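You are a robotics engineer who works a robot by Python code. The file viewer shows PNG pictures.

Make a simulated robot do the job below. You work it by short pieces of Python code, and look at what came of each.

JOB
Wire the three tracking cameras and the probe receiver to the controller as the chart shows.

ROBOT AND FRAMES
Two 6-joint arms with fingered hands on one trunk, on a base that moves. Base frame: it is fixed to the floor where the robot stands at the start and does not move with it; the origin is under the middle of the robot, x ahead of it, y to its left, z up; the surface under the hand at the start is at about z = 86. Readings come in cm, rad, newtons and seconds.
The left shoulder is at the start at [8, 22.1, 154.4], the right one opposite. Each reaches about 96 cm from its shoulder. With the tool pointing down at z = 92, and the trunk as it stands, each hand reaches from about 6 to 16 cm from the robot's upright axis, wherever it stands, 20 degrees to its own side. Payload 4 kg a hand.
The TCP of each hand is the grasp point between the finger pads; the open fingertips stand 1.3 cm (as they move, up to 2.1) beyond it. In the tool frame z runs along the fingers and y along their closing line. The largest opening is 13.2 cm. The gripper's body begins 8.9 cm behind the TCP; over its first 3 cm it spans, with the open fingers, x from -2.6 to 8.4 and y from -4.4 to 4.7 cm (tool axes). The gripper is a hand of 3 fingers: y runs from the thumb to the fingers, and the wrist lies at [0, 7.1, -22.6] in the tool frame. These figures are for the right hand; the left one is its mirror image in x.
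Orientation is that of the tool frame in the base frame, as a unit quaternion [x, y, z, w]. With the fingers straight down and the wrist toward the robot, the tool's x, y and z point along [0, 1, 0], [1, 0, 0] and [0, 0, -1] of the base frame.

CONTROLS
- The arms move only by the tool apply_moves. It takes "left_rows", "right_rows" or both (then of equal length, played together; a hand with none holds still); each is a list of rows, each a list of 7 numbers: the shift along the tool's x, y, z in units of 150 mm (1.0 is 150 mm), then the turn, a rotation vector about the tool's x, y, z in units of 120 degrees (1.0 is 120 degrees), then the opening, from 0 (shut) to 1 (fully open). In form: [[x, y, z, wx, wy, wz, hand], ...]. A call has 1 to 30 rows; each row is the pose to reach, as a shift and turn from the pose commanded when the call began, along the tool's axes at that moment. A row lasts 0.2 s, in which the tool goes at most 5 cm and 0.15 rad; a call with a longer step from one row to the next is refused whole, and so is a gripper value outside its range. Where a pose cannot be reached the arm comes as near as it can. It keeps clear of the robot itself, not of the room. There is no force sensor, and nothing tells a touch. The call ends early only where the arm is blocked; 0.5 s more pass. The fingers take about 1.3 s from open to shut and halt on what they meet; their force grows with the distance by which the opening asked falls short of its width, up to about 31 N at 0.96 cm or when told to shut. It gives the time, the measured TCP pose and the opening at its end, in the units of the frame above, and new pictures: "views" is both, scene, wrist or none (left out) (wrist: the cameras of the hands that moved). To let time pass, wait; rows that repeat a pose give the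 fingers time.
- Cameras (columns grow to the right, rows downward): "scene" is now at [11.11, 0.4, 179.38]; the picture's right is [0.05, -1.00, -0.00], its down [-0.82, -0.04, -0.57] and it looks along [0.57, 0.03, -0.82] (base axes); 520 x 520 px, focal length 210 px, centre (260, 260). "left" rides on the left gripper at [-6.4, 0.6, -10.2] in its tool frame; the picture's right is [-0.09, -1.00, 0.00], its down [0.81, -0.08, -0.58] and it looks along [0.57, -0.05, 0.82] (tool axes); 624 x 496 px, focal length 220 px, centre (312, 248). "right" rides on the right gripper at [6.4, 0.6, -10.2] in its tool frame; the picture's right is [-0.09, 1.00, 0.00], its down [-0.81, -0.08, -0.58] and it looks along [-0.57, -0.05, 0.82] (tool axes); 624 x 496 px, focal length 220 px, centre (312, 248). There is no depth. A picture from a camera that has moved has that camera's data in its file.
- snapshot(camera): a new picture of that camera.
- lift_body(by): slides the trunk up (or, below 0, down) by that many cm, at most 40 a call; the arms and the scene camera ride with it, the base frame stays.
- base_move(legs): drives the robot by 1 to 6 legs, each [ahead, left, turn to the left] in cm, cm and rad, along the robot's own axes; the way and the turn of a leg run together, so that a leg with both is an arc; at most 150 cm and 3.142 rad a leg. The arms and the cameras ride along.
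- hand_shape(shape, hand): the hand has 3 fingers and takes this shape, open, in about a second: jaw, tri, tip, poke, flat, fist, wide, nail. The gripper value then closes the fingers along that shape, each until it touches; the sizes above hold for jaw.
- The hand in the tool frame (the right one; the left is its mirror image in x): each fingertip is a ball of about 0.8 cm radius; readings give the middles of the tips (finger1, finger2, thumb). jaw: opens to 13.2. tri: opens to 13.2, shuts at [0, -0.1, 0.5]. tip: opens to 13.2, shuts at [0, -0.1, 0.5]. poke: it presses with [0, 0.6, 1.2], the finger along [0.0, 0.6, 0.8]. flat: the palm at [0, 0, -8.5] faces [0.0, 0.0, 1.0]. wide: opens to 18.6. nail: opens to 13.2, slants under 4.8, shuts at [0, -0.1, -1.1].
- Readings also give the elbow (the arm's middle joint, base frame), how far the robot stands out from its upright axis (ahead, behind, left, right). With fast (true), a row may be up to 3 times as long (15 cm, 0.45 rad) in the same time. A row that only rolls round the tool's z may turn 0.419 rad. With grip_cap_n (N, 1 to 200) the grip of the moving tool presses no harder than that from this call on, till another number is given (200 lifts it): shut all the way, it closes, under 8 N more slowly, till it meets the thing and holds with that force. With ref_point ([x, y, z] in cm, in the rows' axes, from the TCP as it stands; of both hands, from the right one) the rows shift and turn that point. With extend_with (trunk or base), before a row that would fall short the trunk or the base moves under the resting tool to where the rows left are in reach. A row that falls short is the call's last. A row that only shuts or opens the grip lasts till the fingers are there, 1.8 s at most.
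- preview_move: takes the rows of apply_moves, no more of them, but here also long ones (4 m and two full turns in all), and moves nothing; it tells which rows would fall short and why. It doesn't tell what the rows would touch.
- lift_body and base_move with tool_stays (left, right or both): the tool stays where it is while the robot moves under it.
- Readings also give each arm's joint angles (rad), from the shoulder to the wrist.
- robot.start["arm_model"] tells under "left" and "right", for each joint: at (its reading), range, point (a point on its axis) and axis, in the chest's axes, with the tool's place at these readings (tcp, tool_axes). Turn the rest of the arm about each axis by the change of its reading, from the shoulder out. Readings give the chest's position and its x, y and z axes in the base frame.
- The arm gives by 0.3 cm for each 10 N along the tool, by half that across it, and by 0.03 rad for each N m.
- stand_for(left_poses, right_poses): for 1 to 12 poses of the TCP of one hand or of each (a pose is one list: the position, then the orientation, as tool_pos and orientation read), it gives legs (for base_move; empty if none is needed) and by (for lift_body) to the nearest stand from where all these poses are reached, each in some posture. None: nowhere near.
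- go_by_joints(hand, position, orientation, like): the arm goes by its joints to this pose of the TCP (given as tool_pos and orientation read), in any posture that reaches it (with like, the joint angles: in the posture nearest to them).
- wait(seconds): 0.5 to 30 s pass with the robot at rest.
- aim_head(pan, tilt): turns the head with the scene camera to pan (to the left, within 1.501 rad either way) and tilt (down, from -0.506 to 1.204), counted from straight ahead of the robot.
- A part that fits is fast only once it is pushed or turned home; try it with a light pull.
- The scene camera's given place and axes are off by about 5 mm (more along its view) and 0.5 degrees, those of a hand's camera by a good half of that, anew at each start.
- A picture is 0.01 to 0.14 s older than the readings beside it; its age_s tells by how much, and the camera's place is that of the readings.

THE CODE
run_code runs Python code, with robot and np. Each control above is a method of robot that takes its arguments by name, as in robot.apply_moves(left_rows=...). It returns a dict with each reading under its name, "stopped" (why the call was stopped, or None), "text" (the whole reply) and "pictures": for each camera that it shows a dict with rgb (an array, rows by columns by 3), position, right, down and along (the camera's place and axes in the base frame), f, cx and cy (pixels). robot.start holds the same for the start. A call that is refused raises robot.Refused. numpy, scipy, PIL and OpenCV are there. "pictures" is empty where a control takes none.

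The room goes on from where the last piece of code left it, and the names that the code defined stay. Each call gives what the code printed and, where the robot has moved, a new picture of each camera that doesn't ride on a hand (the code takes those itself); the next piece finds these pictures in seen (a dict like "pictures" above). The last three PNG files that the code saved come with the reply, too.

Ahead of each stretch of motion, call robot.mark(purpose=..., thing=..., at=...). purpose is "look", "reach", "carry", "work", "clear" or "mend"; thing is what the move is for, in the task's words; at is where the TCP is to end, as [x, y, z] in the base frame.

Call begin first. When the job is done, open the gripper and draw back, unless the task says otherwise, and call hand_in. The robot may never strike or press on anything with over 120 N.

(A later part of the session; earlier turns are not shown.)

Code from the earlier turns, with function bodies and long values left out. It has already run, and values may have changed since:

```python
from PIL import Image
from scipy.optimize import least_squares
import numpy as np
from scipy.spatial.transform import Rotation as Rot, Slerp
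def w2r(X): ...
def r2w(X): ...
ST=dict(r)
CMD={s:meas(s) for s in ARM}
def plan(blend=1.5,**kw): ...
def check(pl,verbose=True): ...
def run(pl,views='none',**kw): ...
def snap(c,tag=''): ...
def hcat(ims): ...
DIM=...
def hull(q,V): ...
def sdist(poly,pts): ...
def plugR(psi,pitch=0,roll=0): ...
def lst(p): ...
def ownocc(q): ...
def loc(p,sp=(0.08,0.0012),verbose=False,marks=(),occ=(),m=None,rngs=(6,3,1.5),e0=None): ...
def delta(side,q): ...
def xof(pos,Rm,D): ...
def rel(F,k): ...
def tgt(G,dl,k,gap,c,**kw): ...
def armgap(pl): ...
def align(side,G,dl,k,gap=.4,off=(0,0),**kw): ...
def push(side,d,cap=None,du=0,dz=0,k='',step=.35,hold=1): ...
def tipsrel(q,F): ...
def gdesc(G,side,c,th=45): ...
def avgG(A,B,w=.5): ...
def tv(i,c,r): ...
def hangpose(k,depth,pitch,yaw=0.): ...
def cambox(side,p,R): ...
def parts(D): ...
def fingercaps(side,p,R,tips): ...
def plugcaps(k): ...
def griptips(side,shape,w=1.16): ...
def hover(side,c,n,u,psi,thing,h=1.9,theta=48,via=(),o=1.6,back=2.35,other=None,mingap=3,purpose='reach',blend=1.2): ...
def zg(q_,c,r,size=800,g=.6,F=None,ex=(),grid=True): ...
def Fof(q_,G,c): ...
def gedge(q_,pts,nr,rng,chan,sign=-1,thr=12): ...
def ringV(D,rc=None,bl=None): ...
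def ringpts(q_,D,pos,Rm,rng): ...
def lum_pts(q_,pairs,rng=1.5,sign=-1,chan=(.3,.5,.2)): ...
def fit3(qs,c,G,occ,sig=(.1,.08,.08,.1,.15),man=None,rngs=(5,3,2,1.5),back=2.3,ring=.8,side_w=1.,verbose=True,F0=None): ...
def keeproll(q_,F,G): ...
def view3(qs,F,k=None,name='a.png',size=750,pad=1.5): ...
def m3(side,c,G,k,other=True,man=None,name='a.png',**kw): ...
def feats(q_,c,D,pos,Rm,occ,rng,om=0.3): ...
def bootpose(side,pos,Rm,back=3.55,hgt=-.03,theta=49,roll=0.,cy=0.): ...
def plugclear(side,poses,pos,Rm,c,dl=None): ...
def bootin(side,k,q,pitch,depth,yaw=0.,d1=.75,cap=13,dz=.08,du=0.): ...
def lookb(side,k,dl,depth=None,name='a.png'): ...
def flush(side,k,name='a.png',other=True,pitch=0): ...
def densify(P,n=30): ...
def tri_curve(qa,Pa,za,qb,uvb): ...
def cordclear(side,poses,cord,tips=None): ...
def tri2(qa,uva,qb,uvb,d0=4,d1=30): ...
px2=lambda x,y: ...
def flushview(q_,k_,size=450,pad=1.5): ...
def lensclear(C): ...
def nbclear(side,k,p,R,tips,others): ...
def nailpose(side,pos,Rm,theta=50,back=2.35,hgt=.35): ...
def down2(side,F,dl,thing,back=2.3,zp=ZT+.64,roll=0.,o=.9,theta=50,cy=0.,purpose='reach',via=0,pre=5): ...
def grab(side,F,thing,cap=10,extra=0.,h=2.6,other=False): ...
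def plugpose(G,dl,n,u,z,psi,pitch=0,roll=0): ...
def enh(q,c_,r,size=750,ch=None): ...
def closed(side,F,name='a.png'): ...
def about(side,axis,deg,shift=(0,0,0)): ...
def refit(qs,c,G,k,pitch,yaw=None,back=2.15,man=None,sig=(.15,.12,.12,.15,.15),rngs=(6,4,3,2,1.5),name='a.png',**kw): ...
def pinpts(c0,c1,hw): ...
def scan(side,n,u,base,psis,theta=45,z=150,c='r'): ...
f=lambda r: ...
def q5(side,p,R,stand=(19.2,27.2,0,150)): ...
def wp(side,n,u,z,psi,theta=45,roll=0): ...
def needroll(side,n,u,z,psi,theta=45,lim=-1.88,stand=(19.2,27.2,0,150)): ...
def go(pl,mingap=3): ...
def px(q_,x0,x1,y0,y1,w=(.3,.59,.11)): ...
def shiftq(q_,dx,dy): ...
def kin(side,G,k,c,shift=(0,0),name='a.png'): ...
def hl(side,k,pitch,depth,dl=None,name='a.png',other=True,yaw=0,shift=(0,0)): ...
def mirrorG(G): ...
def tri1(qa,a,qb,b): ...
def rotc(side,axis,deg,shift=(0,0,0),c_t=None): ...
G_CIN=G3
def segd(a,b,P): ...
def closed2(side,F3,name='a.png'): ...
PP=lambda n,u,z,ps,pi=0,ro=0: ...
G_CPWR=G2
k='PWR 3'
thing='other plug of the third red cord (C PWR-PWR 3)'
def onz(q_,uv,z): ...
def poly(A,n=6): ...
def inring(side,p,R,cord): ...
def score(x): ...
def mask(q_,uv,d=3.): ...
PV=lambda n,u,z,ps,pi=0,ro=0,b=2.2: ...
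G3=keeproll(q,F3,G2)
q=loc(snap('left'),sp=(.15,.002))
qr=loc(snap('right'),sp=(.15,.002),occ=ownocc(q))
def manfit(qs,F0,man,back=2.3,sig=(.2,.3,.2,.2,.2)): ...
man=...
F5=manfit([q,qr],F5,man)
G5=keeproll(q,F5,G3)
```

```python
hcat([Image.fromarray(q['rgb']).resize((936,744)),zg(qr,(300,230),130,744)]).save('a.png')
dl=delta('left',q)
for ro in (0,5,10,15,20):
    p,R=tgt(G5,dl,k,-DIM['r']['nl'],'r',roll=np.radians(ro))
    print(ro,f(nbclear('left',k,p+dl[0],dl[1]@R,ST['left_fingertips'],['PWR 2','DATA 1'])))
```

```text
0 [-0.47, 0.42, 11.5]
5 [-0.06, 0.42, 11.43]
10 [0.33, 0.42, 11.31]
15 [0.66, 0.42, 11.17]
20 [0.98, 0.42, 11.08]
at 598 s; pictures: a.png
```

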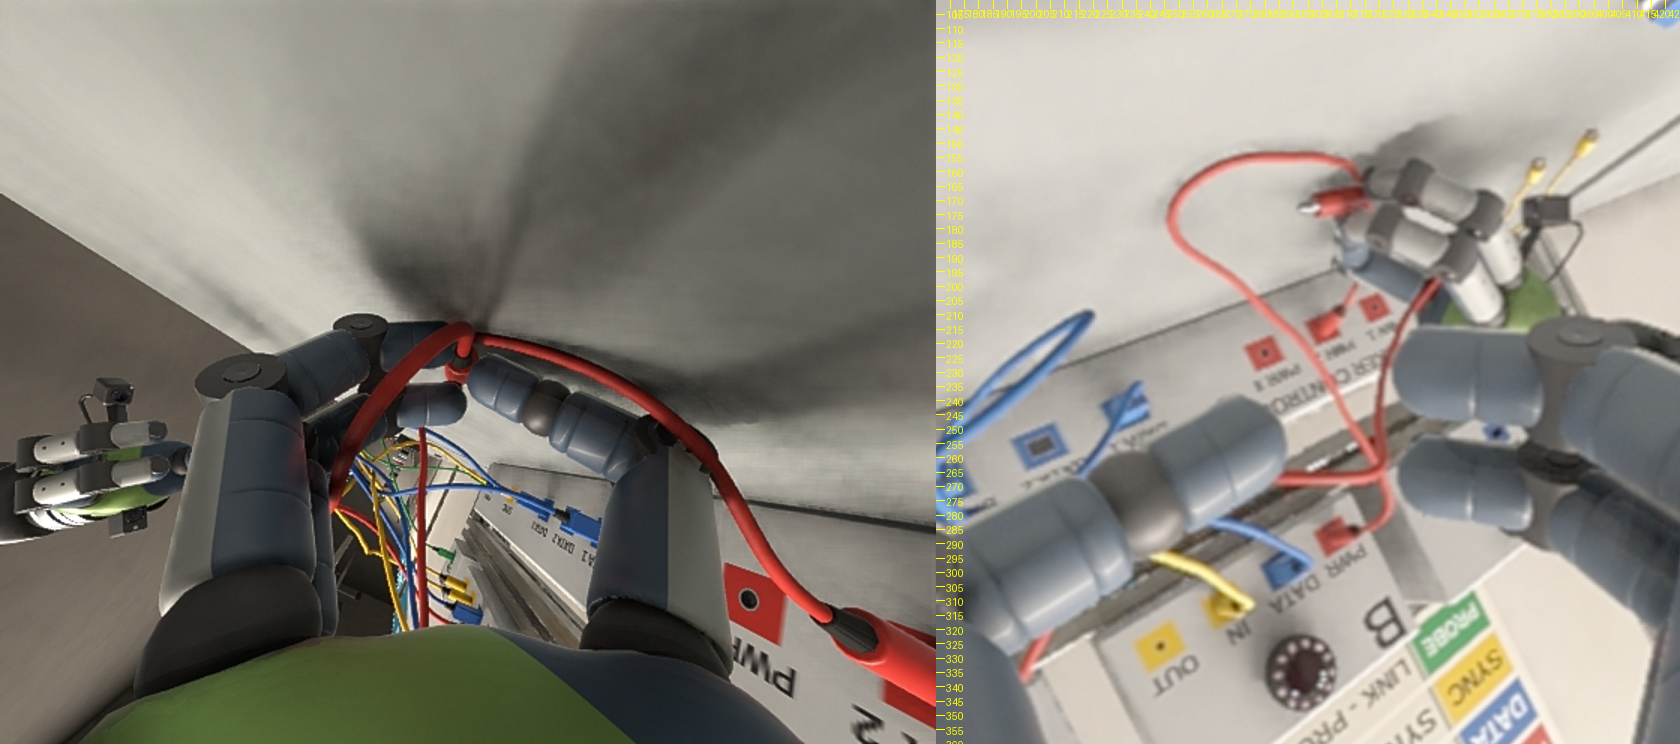

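```python
p0,R0=CMD['left']
w1=(p0+[0,0,1.6],R0,0.,.2)
pm,Rm_=plugpose(G5,dl,76.0,37.0,89.9,-38,0,6)
pe,Re=tgt(G5,dl,k,3.0,'r',roll=np.radians(11))
pl=plan(blend=1.,left=[w1,(pm,Rm_,0.,.5)]); print(check(pl),armgap(pl),len(pl['left']))
pl2=plan(blend=1.,left=[w1,(pm,Rm_,0.,.5),(pe,Re,0.,.5)]); print(check(pl2),armgap(pl2),len(pl2['left']))
robot.mark(purpose='carry',thing=thing,at=lst(pe))
if check(pl,False) and armgap(pl)>3:
    run(pl,grip_cap_n=8)
    q=loc(snap('left'),sp=(.15,.002)); qr=loc(snap('right'),sp=(.15,.002),occ=ownocc(q))
    F=Fof(q,G5,'r'); F['E']=[np.zeros((0,2))]*2; view3([q,qr],F,pad=2); print(ST['left_fingertips'])
    hcat([Image.fromarray(q['rgb']),Image.fromarray(qr['rgb'])]).save('b.png')
```

```text
left rows 16 min margin [1.4  1.17 0.96 2.29 1.24 0.24] max step 0.15 end q [-0.46  0.02  0.    1.34 -0.57 -0.7  -1.07]
True 12.8 16
left rows 26 min margin [1.22 1.17 0.88 1.94 0.77 0.24] max step 0.15 end q [-0.65  0.33  0.    0.91 -0.92 -1.24 -0.25]
True 6.2 26
left t 602.1 rig [74.61 38.18 89.65] err [ 0.01  0.1  -0.2 ] rot [ 0.13 -0.11  0.11] open 0.22
[[-1.17, 1.24, -0.98], [1.16, 0.75, -1.2], [0.07, -0.85, -1.21]]
at 602 s; pictures: scene, a.png, b.png
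```

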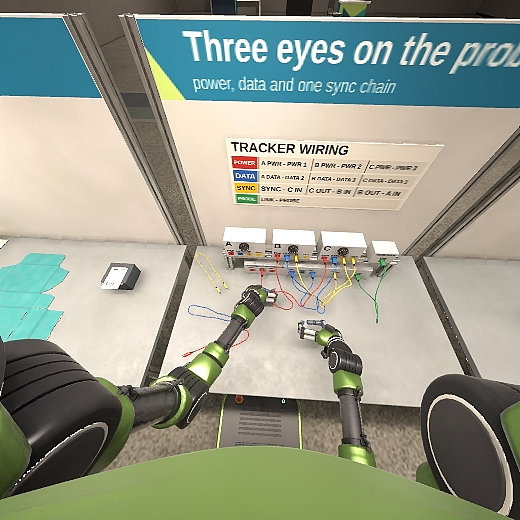

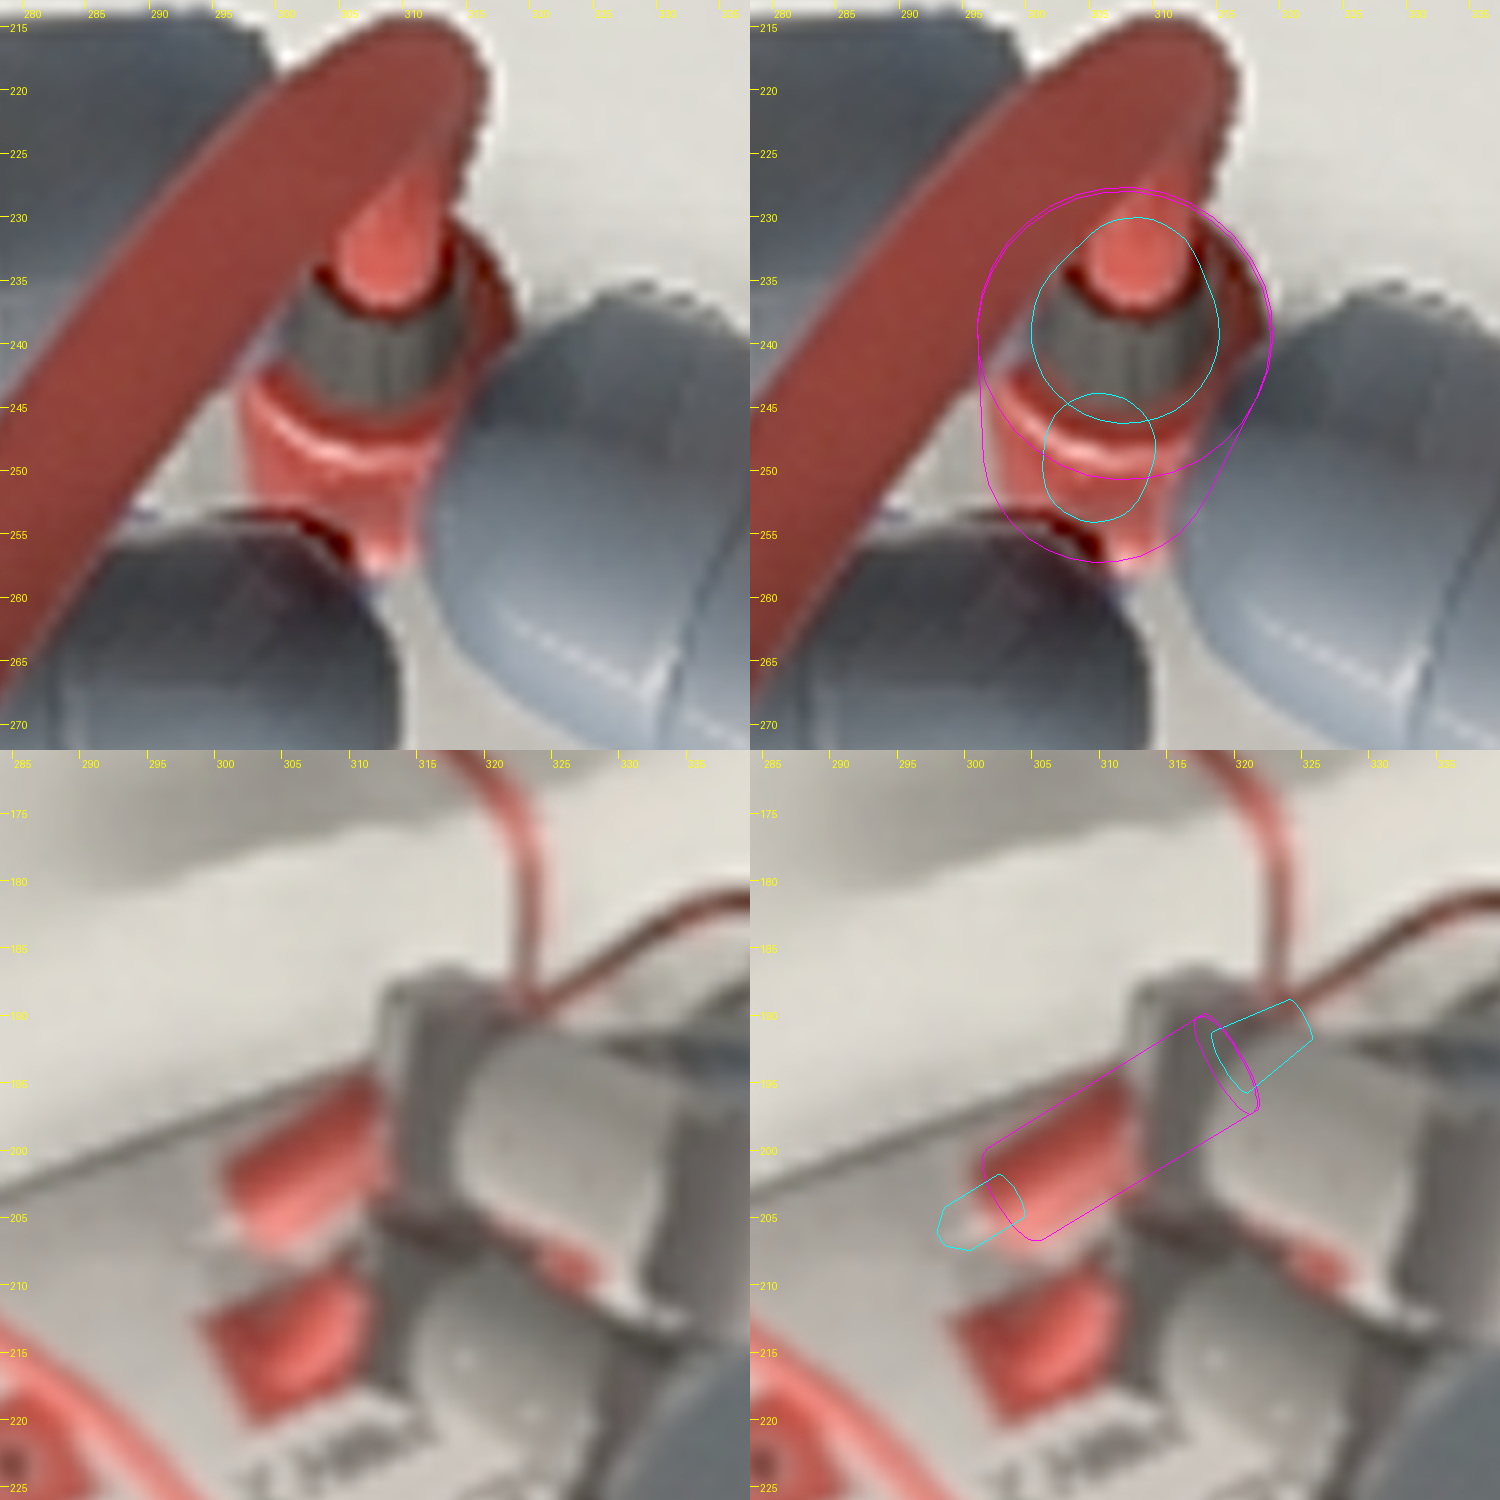

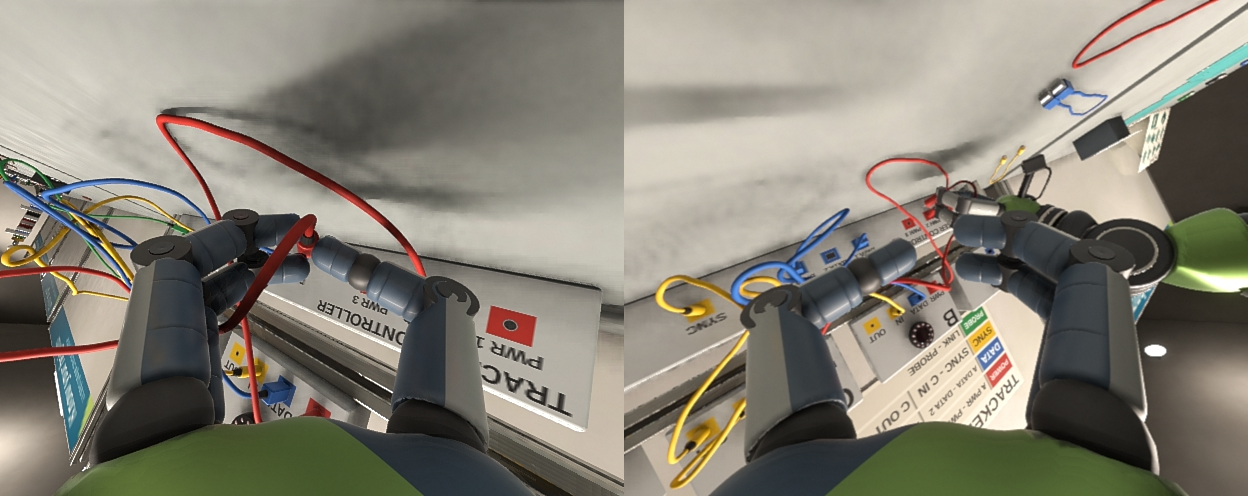

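```python
mk=[mask(q,[(275,245),(305,212),(317,212),(317,225),(306,231),(296,244),(284,262),(275,262)])]
oc=ownocc(q)
man=[(0,'body',[(296.7,244),(297.3,249),(298.5,252.5),(308,258.4),(319,238),(317.5,233.5),(314.5,230.3)],.4),(0,'boot',[(300.6,241),(303,244.6),(308,246.1),(313,244.1),(315.3,239)],.4),(1,'body',[(300.4,201.5),(301.8,205),(303.8,207.3),(304,198.3),(308,196),(307,205.8),(310,204)],.5)]
F6=manfit([q,qr],Fof(q,G5,'r'),man); G6=keeproll(q,F6,G5); print(*gdesc(G6,'left','r'),tipsrel(q,F6).round(2).tolist())
F6=fit3([q,qr],'r',G6,[oc+mk,oc+ownocc(qr)],back=2.3,man=man,sig=(.25,.25,.12,.1,.1),rngs=(2,1.5),ring=0); G6=keeproll(q,F6,G5)
print(*gdesc(G6,'left','r'),tipsrel(q,F6).round(2).tolist()); view3([q,qr],F6,pad=1.6)
```

```text
res [ 0.5  0.5 -0.6  0.6 -0.   0.4  0.5  0.5  0.5 -0.1  0.1  0.5  0.2  0.   0.3  0.5 -0.1 -0.5 -0.3]
front face from pinch [ 2.5   0.88 -0.13] yaw,pitch,roll [22.8 -2.4  3.9] [[-3.03, -1.19, -0.08], [-1.49, -0.28, 1.52], [-2.17, 1.1, 0.27]]
pivot shift [ 0.   -0.02 -0.01] yaw,pitch [-35.9   1.7] tip sd [0.021 0.023 0.015] n [54, 44] rms 0.32
front face from pinch [ 2.51  0.88 -0.12] yaw,pitch,roll [23.2 -1.8  3.9] [[-3.05, -1.18, -0.05], [-1.49, -0.27, 1.52], [-2.17, 1.12, 0.29]]
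at 602 s; pictures: a.png
```

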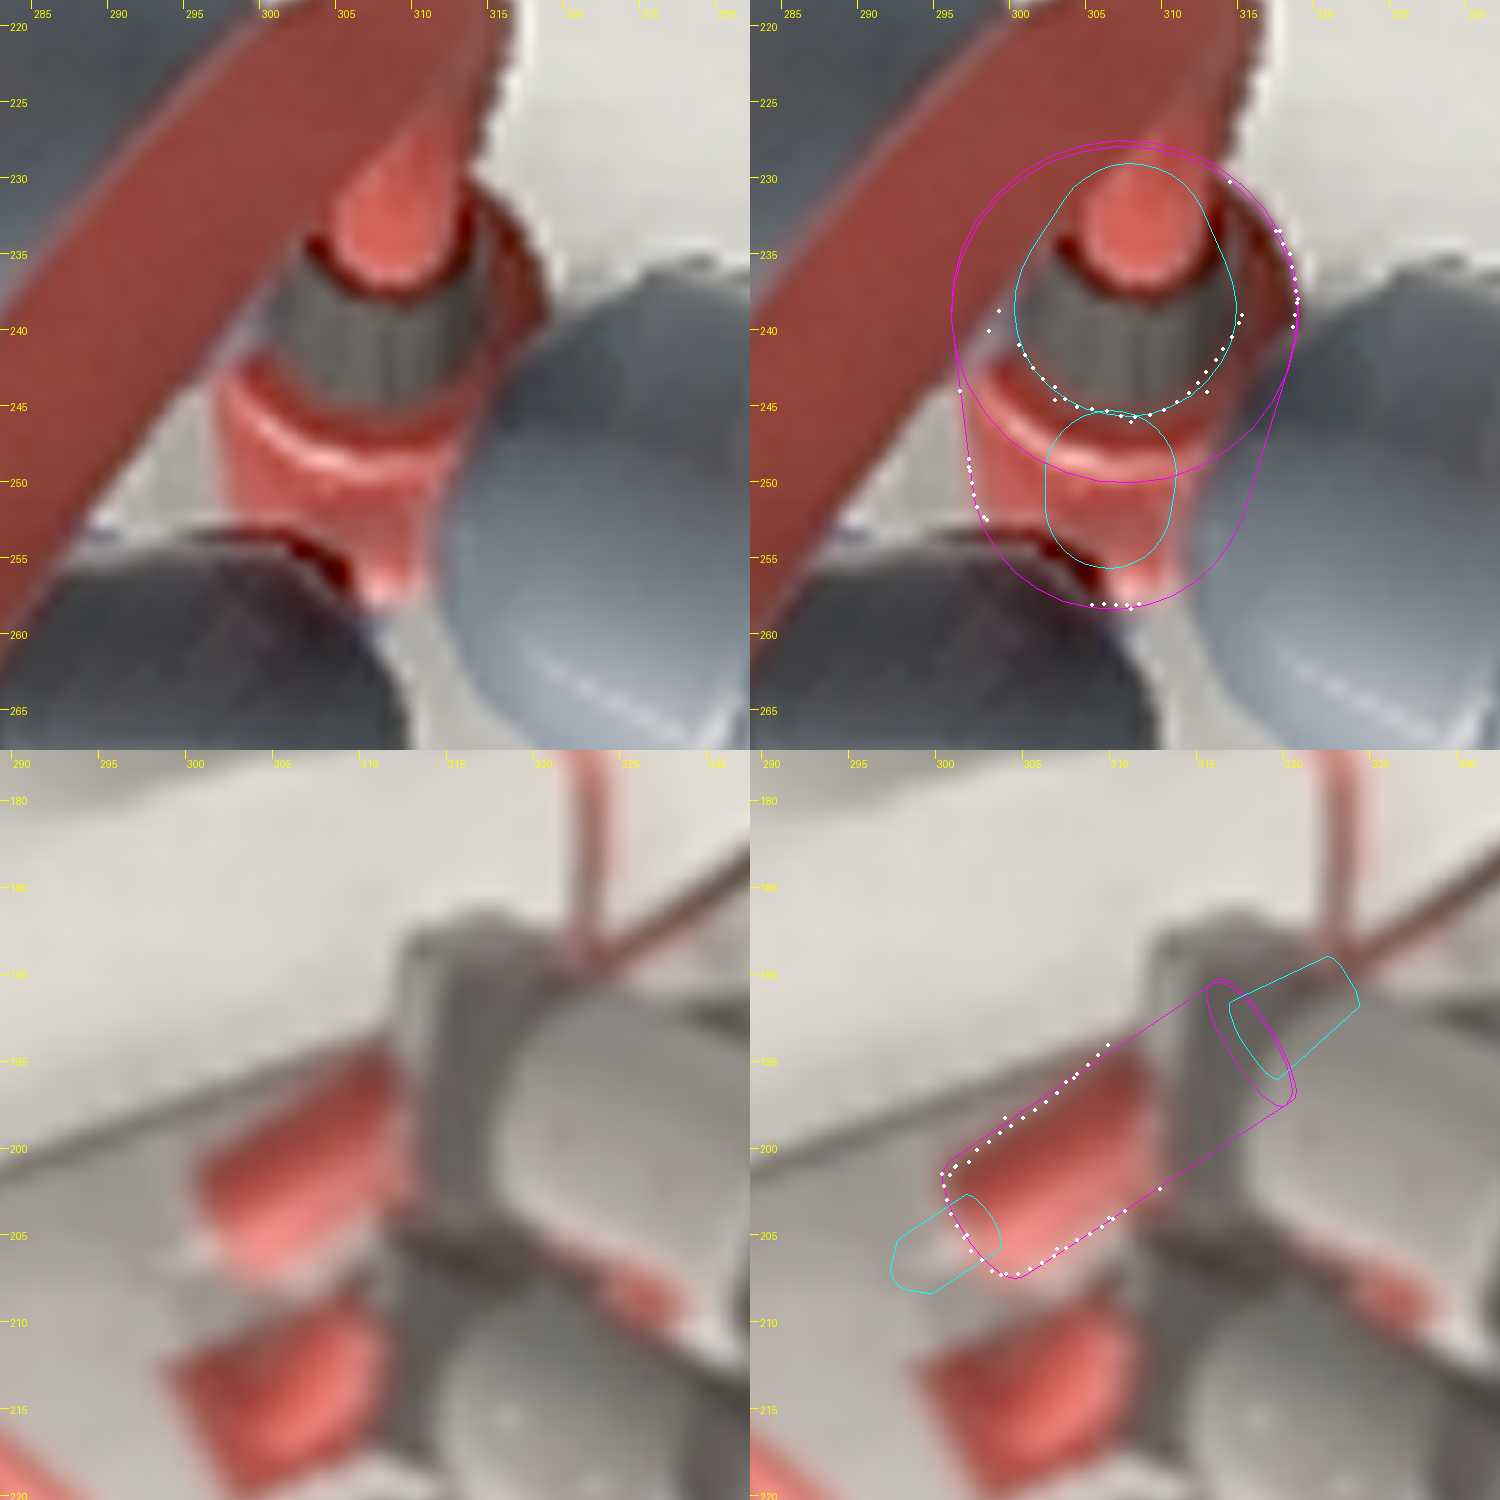

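```python
dl=delta('left',q)
for ro in (8,11,14):
    p,R=tgt(G6,dl,k,-DIM['r']['nl'],'r',roll=np.radians(ro))
    print(ro,f(nbclear('left',k,p+dl[0],dl[1]@R,ST['left_fingertips'],['PWR 2','DATA 1'])))
RO=np.radians(12)
pm,Rm_=plugpose(G6,dl,80.0,37.6,89.9,-12,0,10)
pe,Re=tgt(G6,dl,k,1.8,'r',roll=RO)
pl=plan(blend=1.,left=[(pm,Rm_,0.,.6),(pe,Re,0.,.4)]); print(check(pl),armgap(pl),len(pl['left']))
robot.mark(purpose='carry',thing=thing,at=lst(pe))
if check(pl,False) and armgap(pl)>3:
    run(pl,grip_cap_n=8)
    q=loc(snap('left'),sp=(.15,.002),verbose=True); qr=loc(snap('right'),sp=(.15,.002),occ=ownocc(q))
    F=Fof(q,G6,'r'); F['E']=[np.zeros((0,2))]*2; view3([q,qr],F,k,pad=2); print(ST['left_fingertips'],*rel(F,k))
    hcat([Image.fromarray(q['rgb']),Image.fromarray(qr['rgb'])]).save('b.png')
```

```text
8 [0.23, 0.63, 11.31]
11 [0.47, 0.63, 11.23]
14 [0.65, 0.63, 11.14]
left rows 11 min margin [1.24 1.18 0.84 1.96 0.79 1.99] max step 0.12 end q [-0.62  0.37  0.    0.87 -0.91 -1.22 -0.32]
True 7.5 11
left t 604.8 rig [81.94 38.21 89.86] err [ 0.01 -0.07  0.04] rot [ 0.22 -0.27  0.05] open 0.22
loc left 469 6 pts 173 e [ 0.11 -0.03 -0.07] [-0.14  0.01 -0.07] sd [0.013 0.014 0.014] bias 0.14 rms 0.18
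[[-1.17, 1.24, -0.98], [1.16, 0.75, -1.2], [0.07, -0.85, -1.21]] tip-socket [-1.84 -0.18  0.21] ypr [-0.1  0.  12.1]
at 605 s; pictures: scene, a.png, b.png
```

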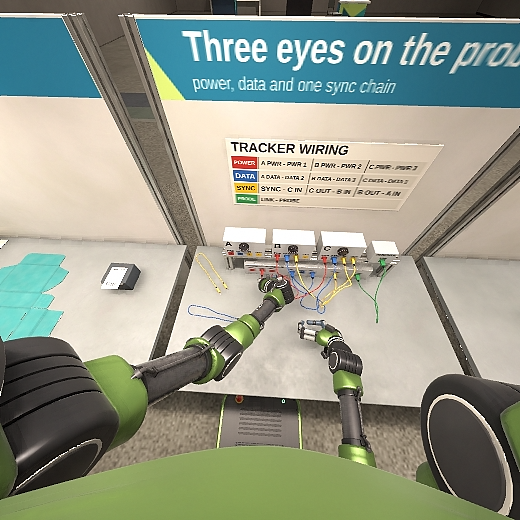

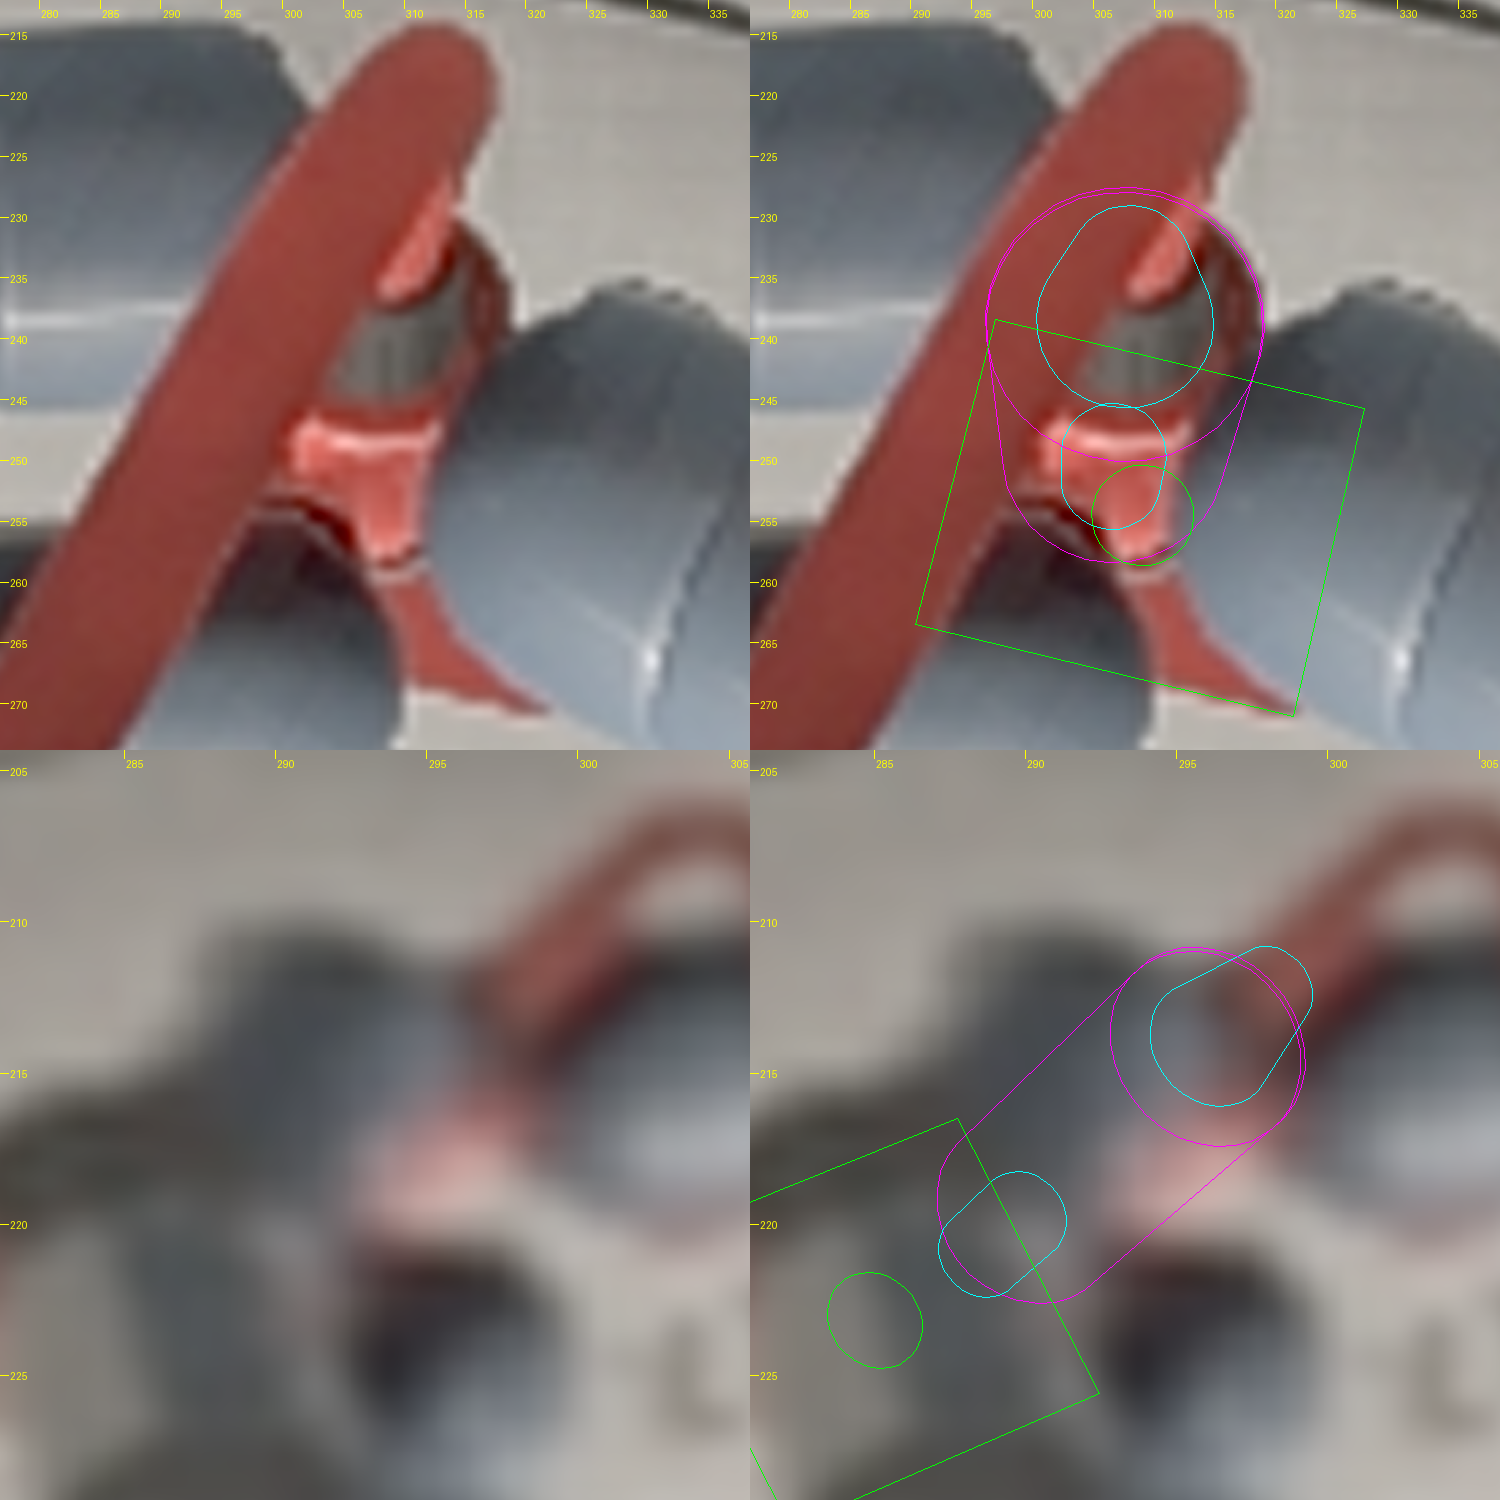

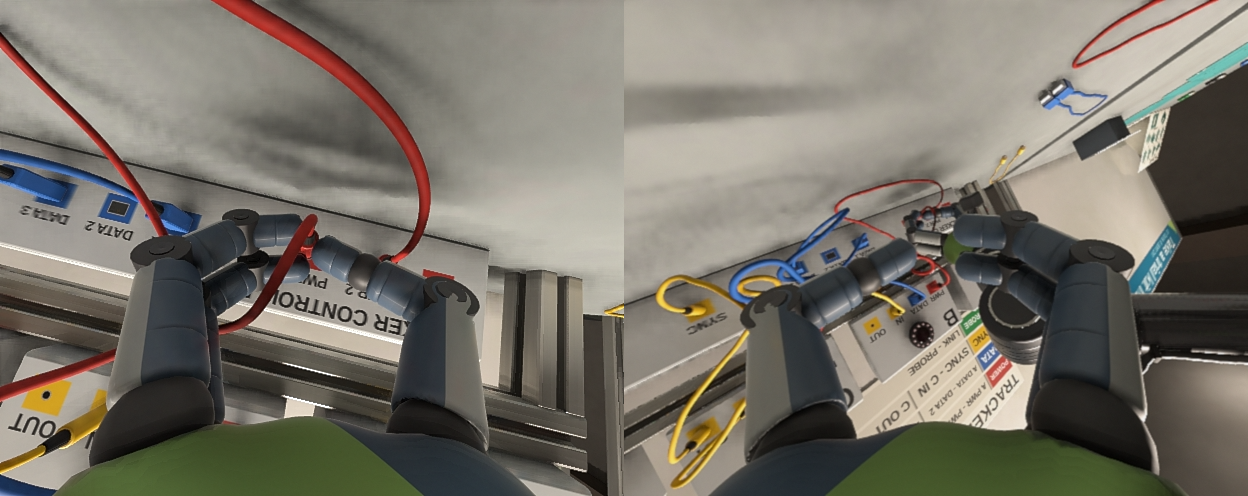

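```python
mk=[mask(q,[(280,262),(308,212),(319,212),(319,225),(308,236),(301,247),(298,253),(290,270)])]
oc=ownocc(q)
man=[(0,'body',[(308.3,258.3),(310.5,257.7),(318.9,238),(317.5,233.5),(314.7,230.5)],.4)]
F7=fit3([q],'r',G6,[oc+mk],back=2.3,man=man,sig=(.1,.05,.05,.03,.04),rngs=(2,1.5),ring=0); G7=keeproll(q,F7,G6)
print(*gdesc(G7,'left','r'),*rel(F7,k)); dl=delta('left',q)
Gm=((G6[0]+G7[0])/2,Rot.from_matrix([G6[1],G7[1]]).mean().as_matrix())
robot.mark(purpose='carry',thing=thing,at=lst(tgt(Gm,dl,k,.4,'r',roll=RO)[0]))
align('left',Gm,dl,k,.45,roll=RO)
q=loc(snap('left'),sp=(.15,.002),verbose=True); F=Fof(q,Gm,'r'); F['E']=[np.zeros((0,2))]; view3([q],F,k,pad=2); print(ST['left_fingertips'],*rel(F,k),w2r(delta('left',q)[0]).round(2),w2r(dl[0]).round(2))
```

```text
pivot shift [-0.02 -0.   -0.01] yaw,pitch [0.3 0.4] tip sd [0.064 0.064 0.048] n [32] rms 0.25
front face from pinch [ 2.49  0.88 -0.12] yaw,pitch,roll [23.6 -1.6  3.9] tip-socket [-1.86 -0.16  0.21] ypr [0.3 0.4 0. ]
left t 605.9 rig [83.32 38.32 89.78] err [-0.01 -0.14  0.16] rot [0.24 0.16 0.12] open 0.22
loc left 471 6 pts 188 e [ 0.01  0.07 -0.06] [-0.04  0.02 -0.11] sd [0.01  0.011 0.011] bias 0.16 rms 0.17
[[-1.17, 1.24, -0.98], [1.16, 0.75, -1.2], [0.07, -0.85, -1.21]] tip-socket [-0.42  0.04 -0.04] ypr [ 0.2 -0.3 12.1] [ 0.07 -0.08  0.03] [ 0.04 -0.12  0.06]
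at 606 s; pictures: scene, a.png
```

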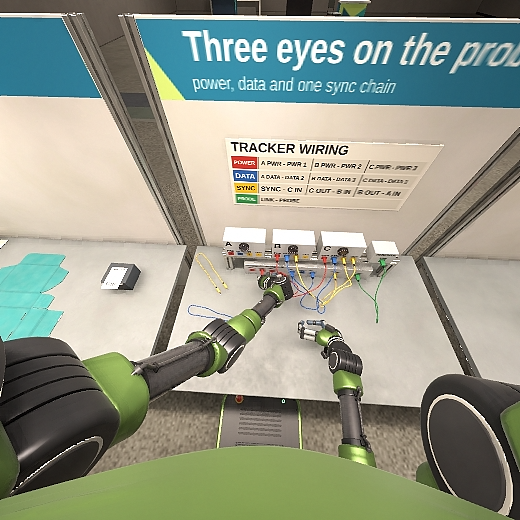

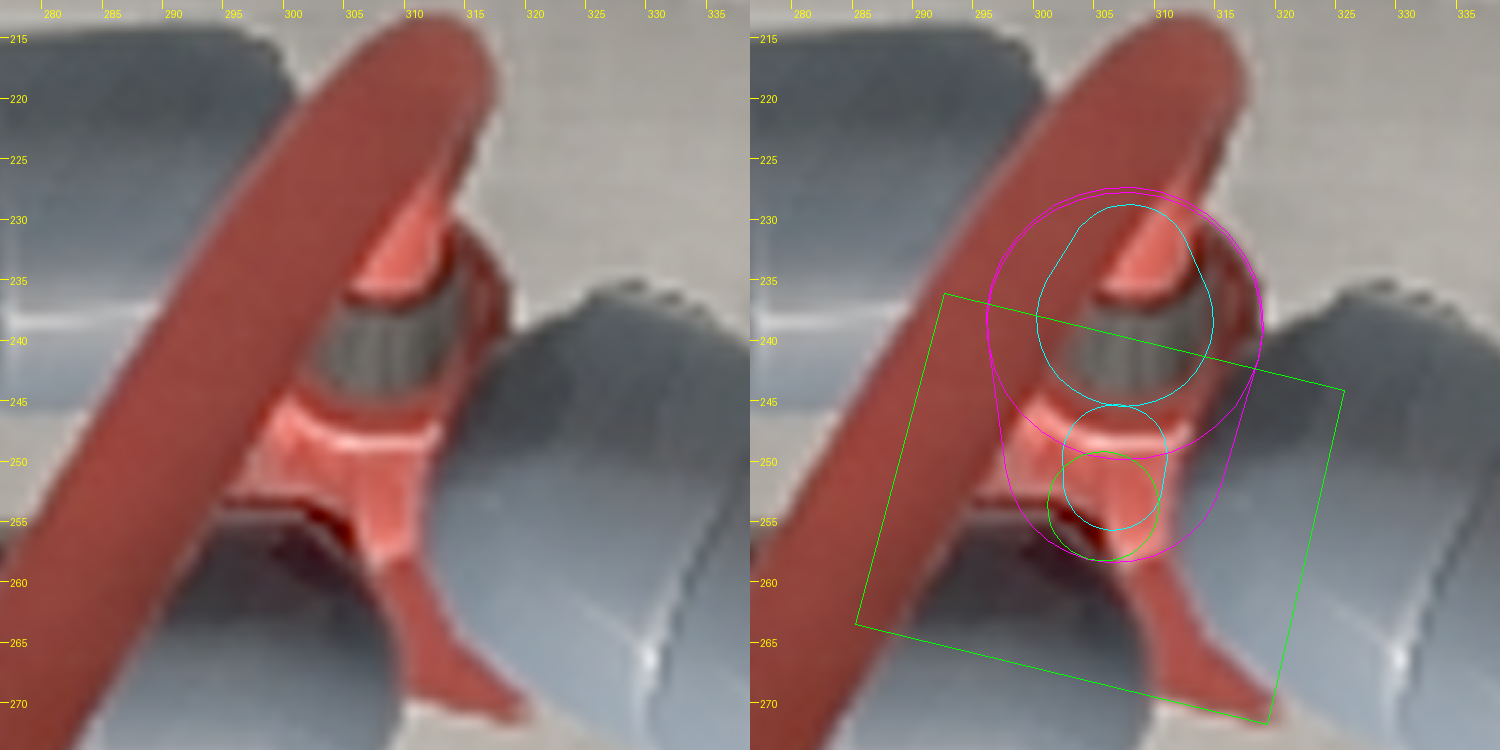

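```python
dl=delta('left',q)
push('left',.85,cap=10,du=-.03,dz=.04,k=k)
q=loc(snap('left'),sp=(.15,.002)); F=Fof(q,Gm,'r'); F['E']=[np.zeros((0,2))]; view3([q],F,k,pad=2); print(ST['left_fingertips'],*rel(F,k),'lag',w2r(delta('left',q)[0]-dl[0]).round(2))
```

```text
left t 607.3 rig [84.17 38.24 89.67] err [-0.01 -0.19  0.01] rot [0.36 0.07 0.17] open 0.12
[[-1.17, 1.24, -0.98], [1.21, 0.44, -1.32], [0.0, -0.74, -1.25]] tip-socket [ 0.3   0.03 -0.09] ypr [ 0.1 -0.4 12.2] lag [-0.14  0.02 -0.09]
at 607 s; pictures: scene, a.png
```

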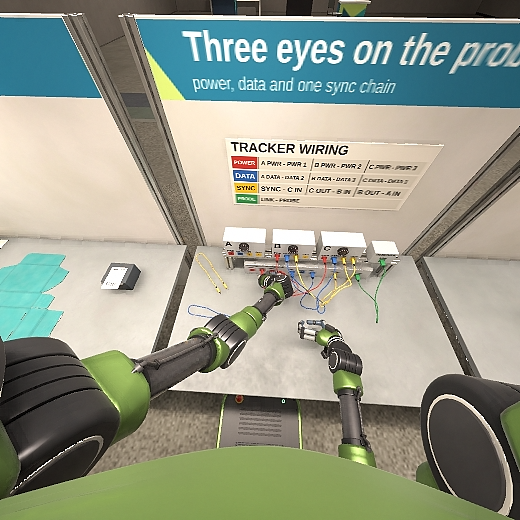

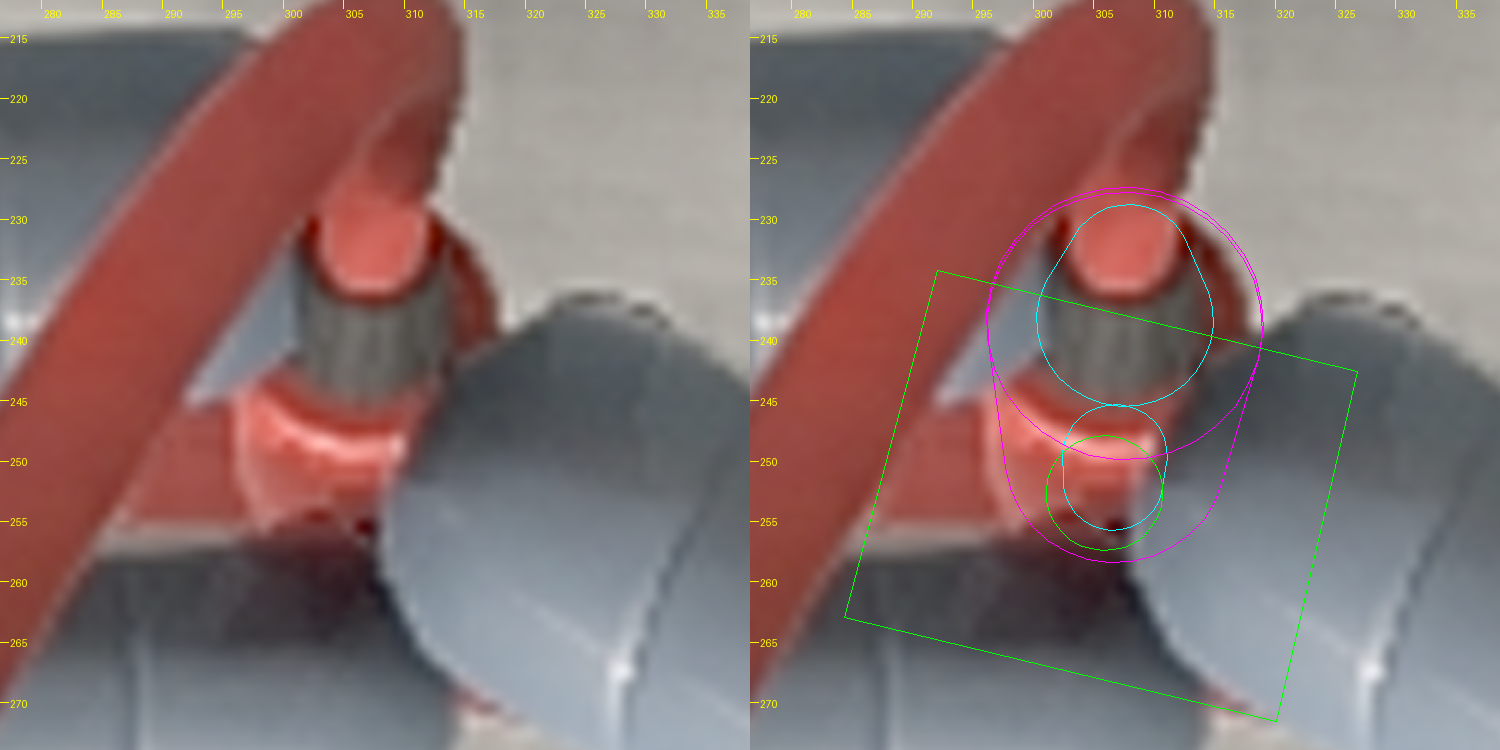

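```python
push('left',.95,cap=11,du=0,dz=.1,k=k)
qs=lookb('left',k,dl)
```

```text
left t 608.6 rig [84.92 38.54 89.54] err [-0.21  0.11 -0.22] rot [0.4  0.06 0.07] open 0.2
lag [-0.34  0.06 -0.26] tips [[-1.23, 1.17, -1.13], [1.28, 0.41, -1.37], [0.1, -0.69, -1.32]] rel seated plug [[-3.06, -1.02, -0.25], [-1.36, -0.01, 1.49], [-2.08, 1.0, 0.39]]
at 609 s; pictures: scene, a.png
```

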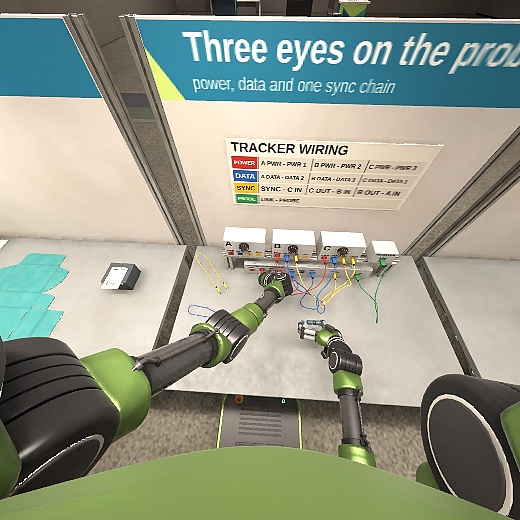

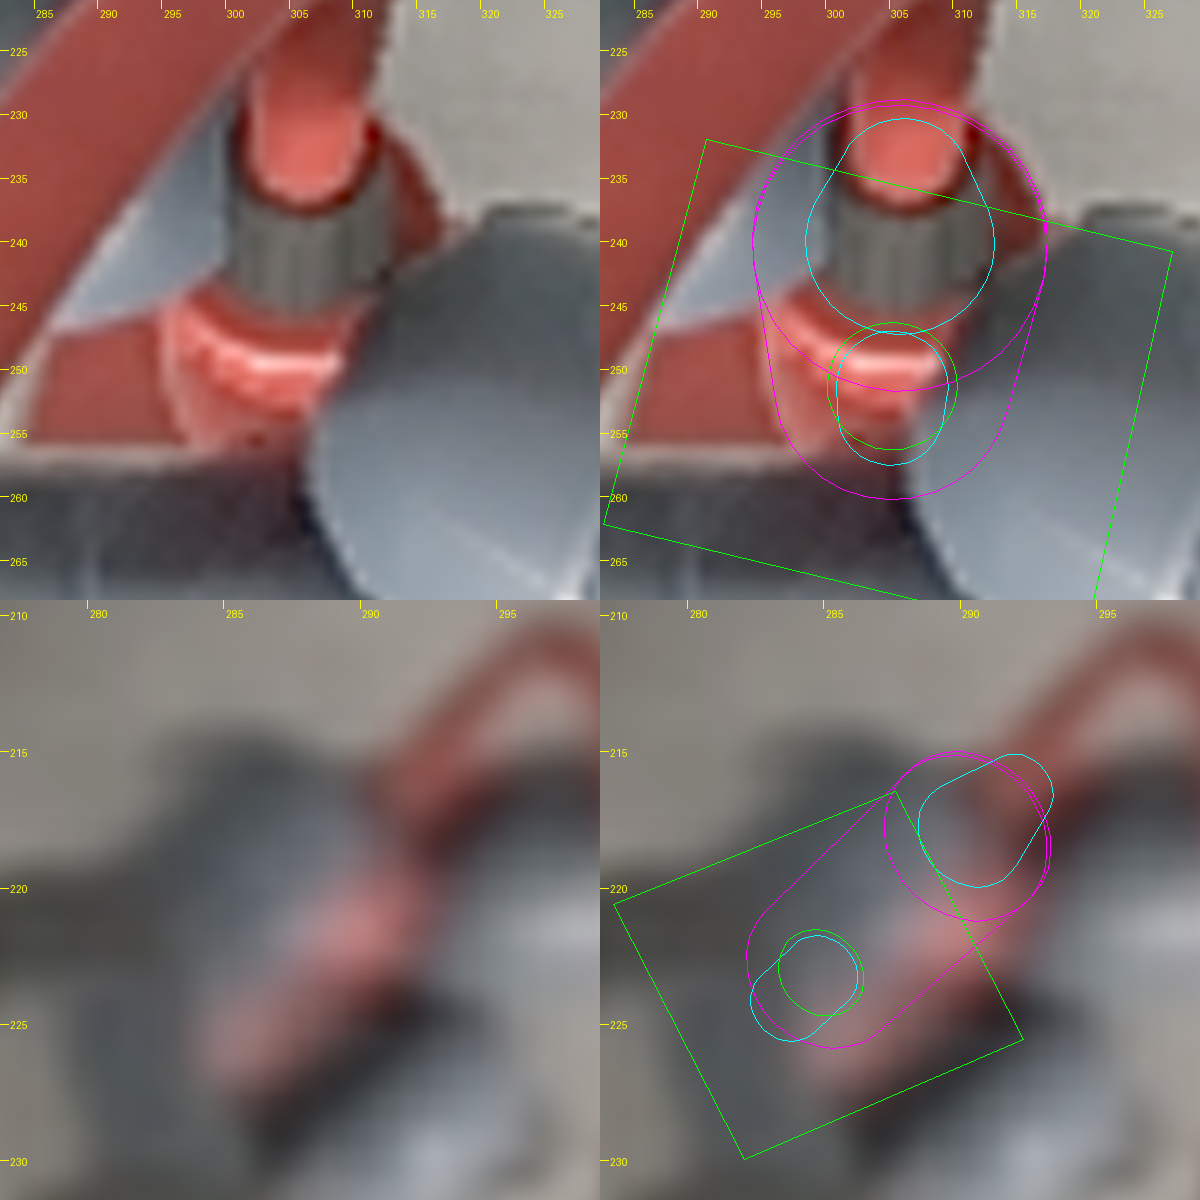

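```python
push('left',.35,cap=12,du=0,dz=.12,k=k)
qs=lookb('left',k,dl)
```

```text
left t 609.2 rig [84.89 38.56 89.75] err [-0.59  0.13 -0.13] rot [0.48 0.29 0.08] open 0.16
lag [-0.63  0.08 -0.31] tips [[-1.23, 1.17, -1.13], [1.18, 0.38, -1.31], [0.1, -0.69, -1.32]] rel seated plug [[-3.0, -1.0, -0.18], [-1.33, 0.02, 1.44], [-2.03, 1.02, 0.46]]
at 609 s; pictures: scene, a.png
```

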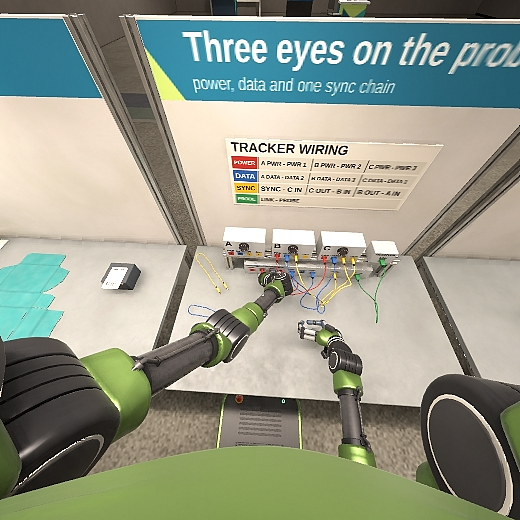

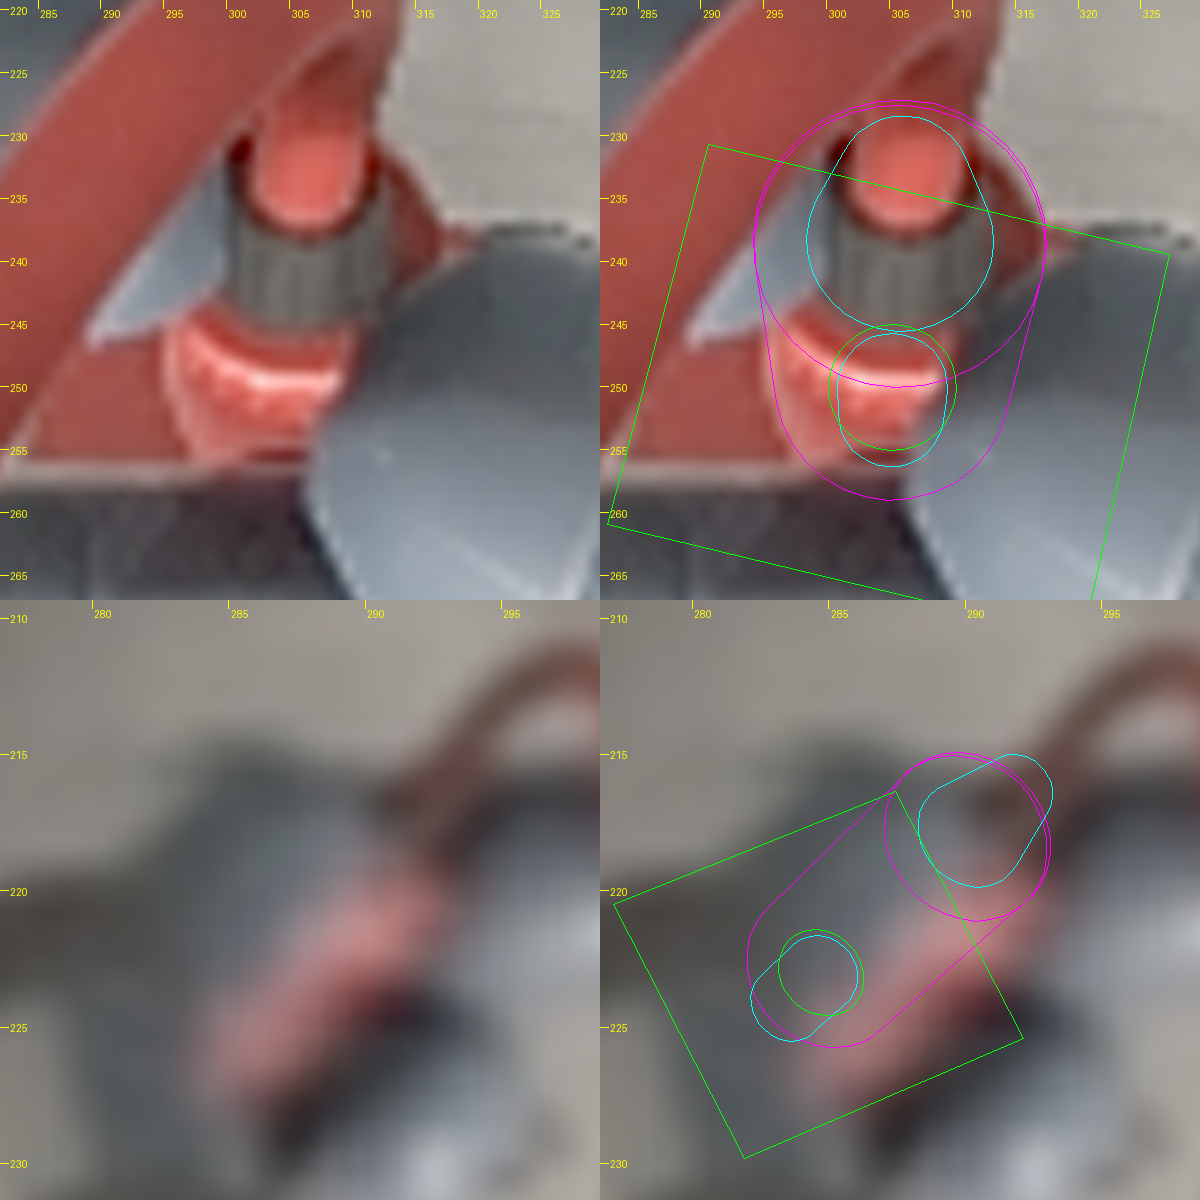

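```python
push('left',-.9,cap=9,du=0,dz=-.25,k=k)
qs=lookb('left',k,dl)
hcat([Image.fromarray(qs[0]['rgb']),Image.fromarray(qs[1]['rgb'])]).save('b.png')
```

```text
left t 610.1 rig [84.77 38.48 89.63] err [0.19 0.05 0.  ] rot [0.24 0.16 0.12] open 0.07
lag [ 0.1   0.11 -0.07] tips [[-1.17, 1.2, -1.03], [1.18, 0.38, -1.31], [-0.06, -0.61, -1.27]] rel seated plug [[-3.05, -1.01, -0.22], [-1.5, 0.06, 1.44], [-2.28, 0.95, 0.32]]
at 610 s; pictures: scene, a.png, b.png
```

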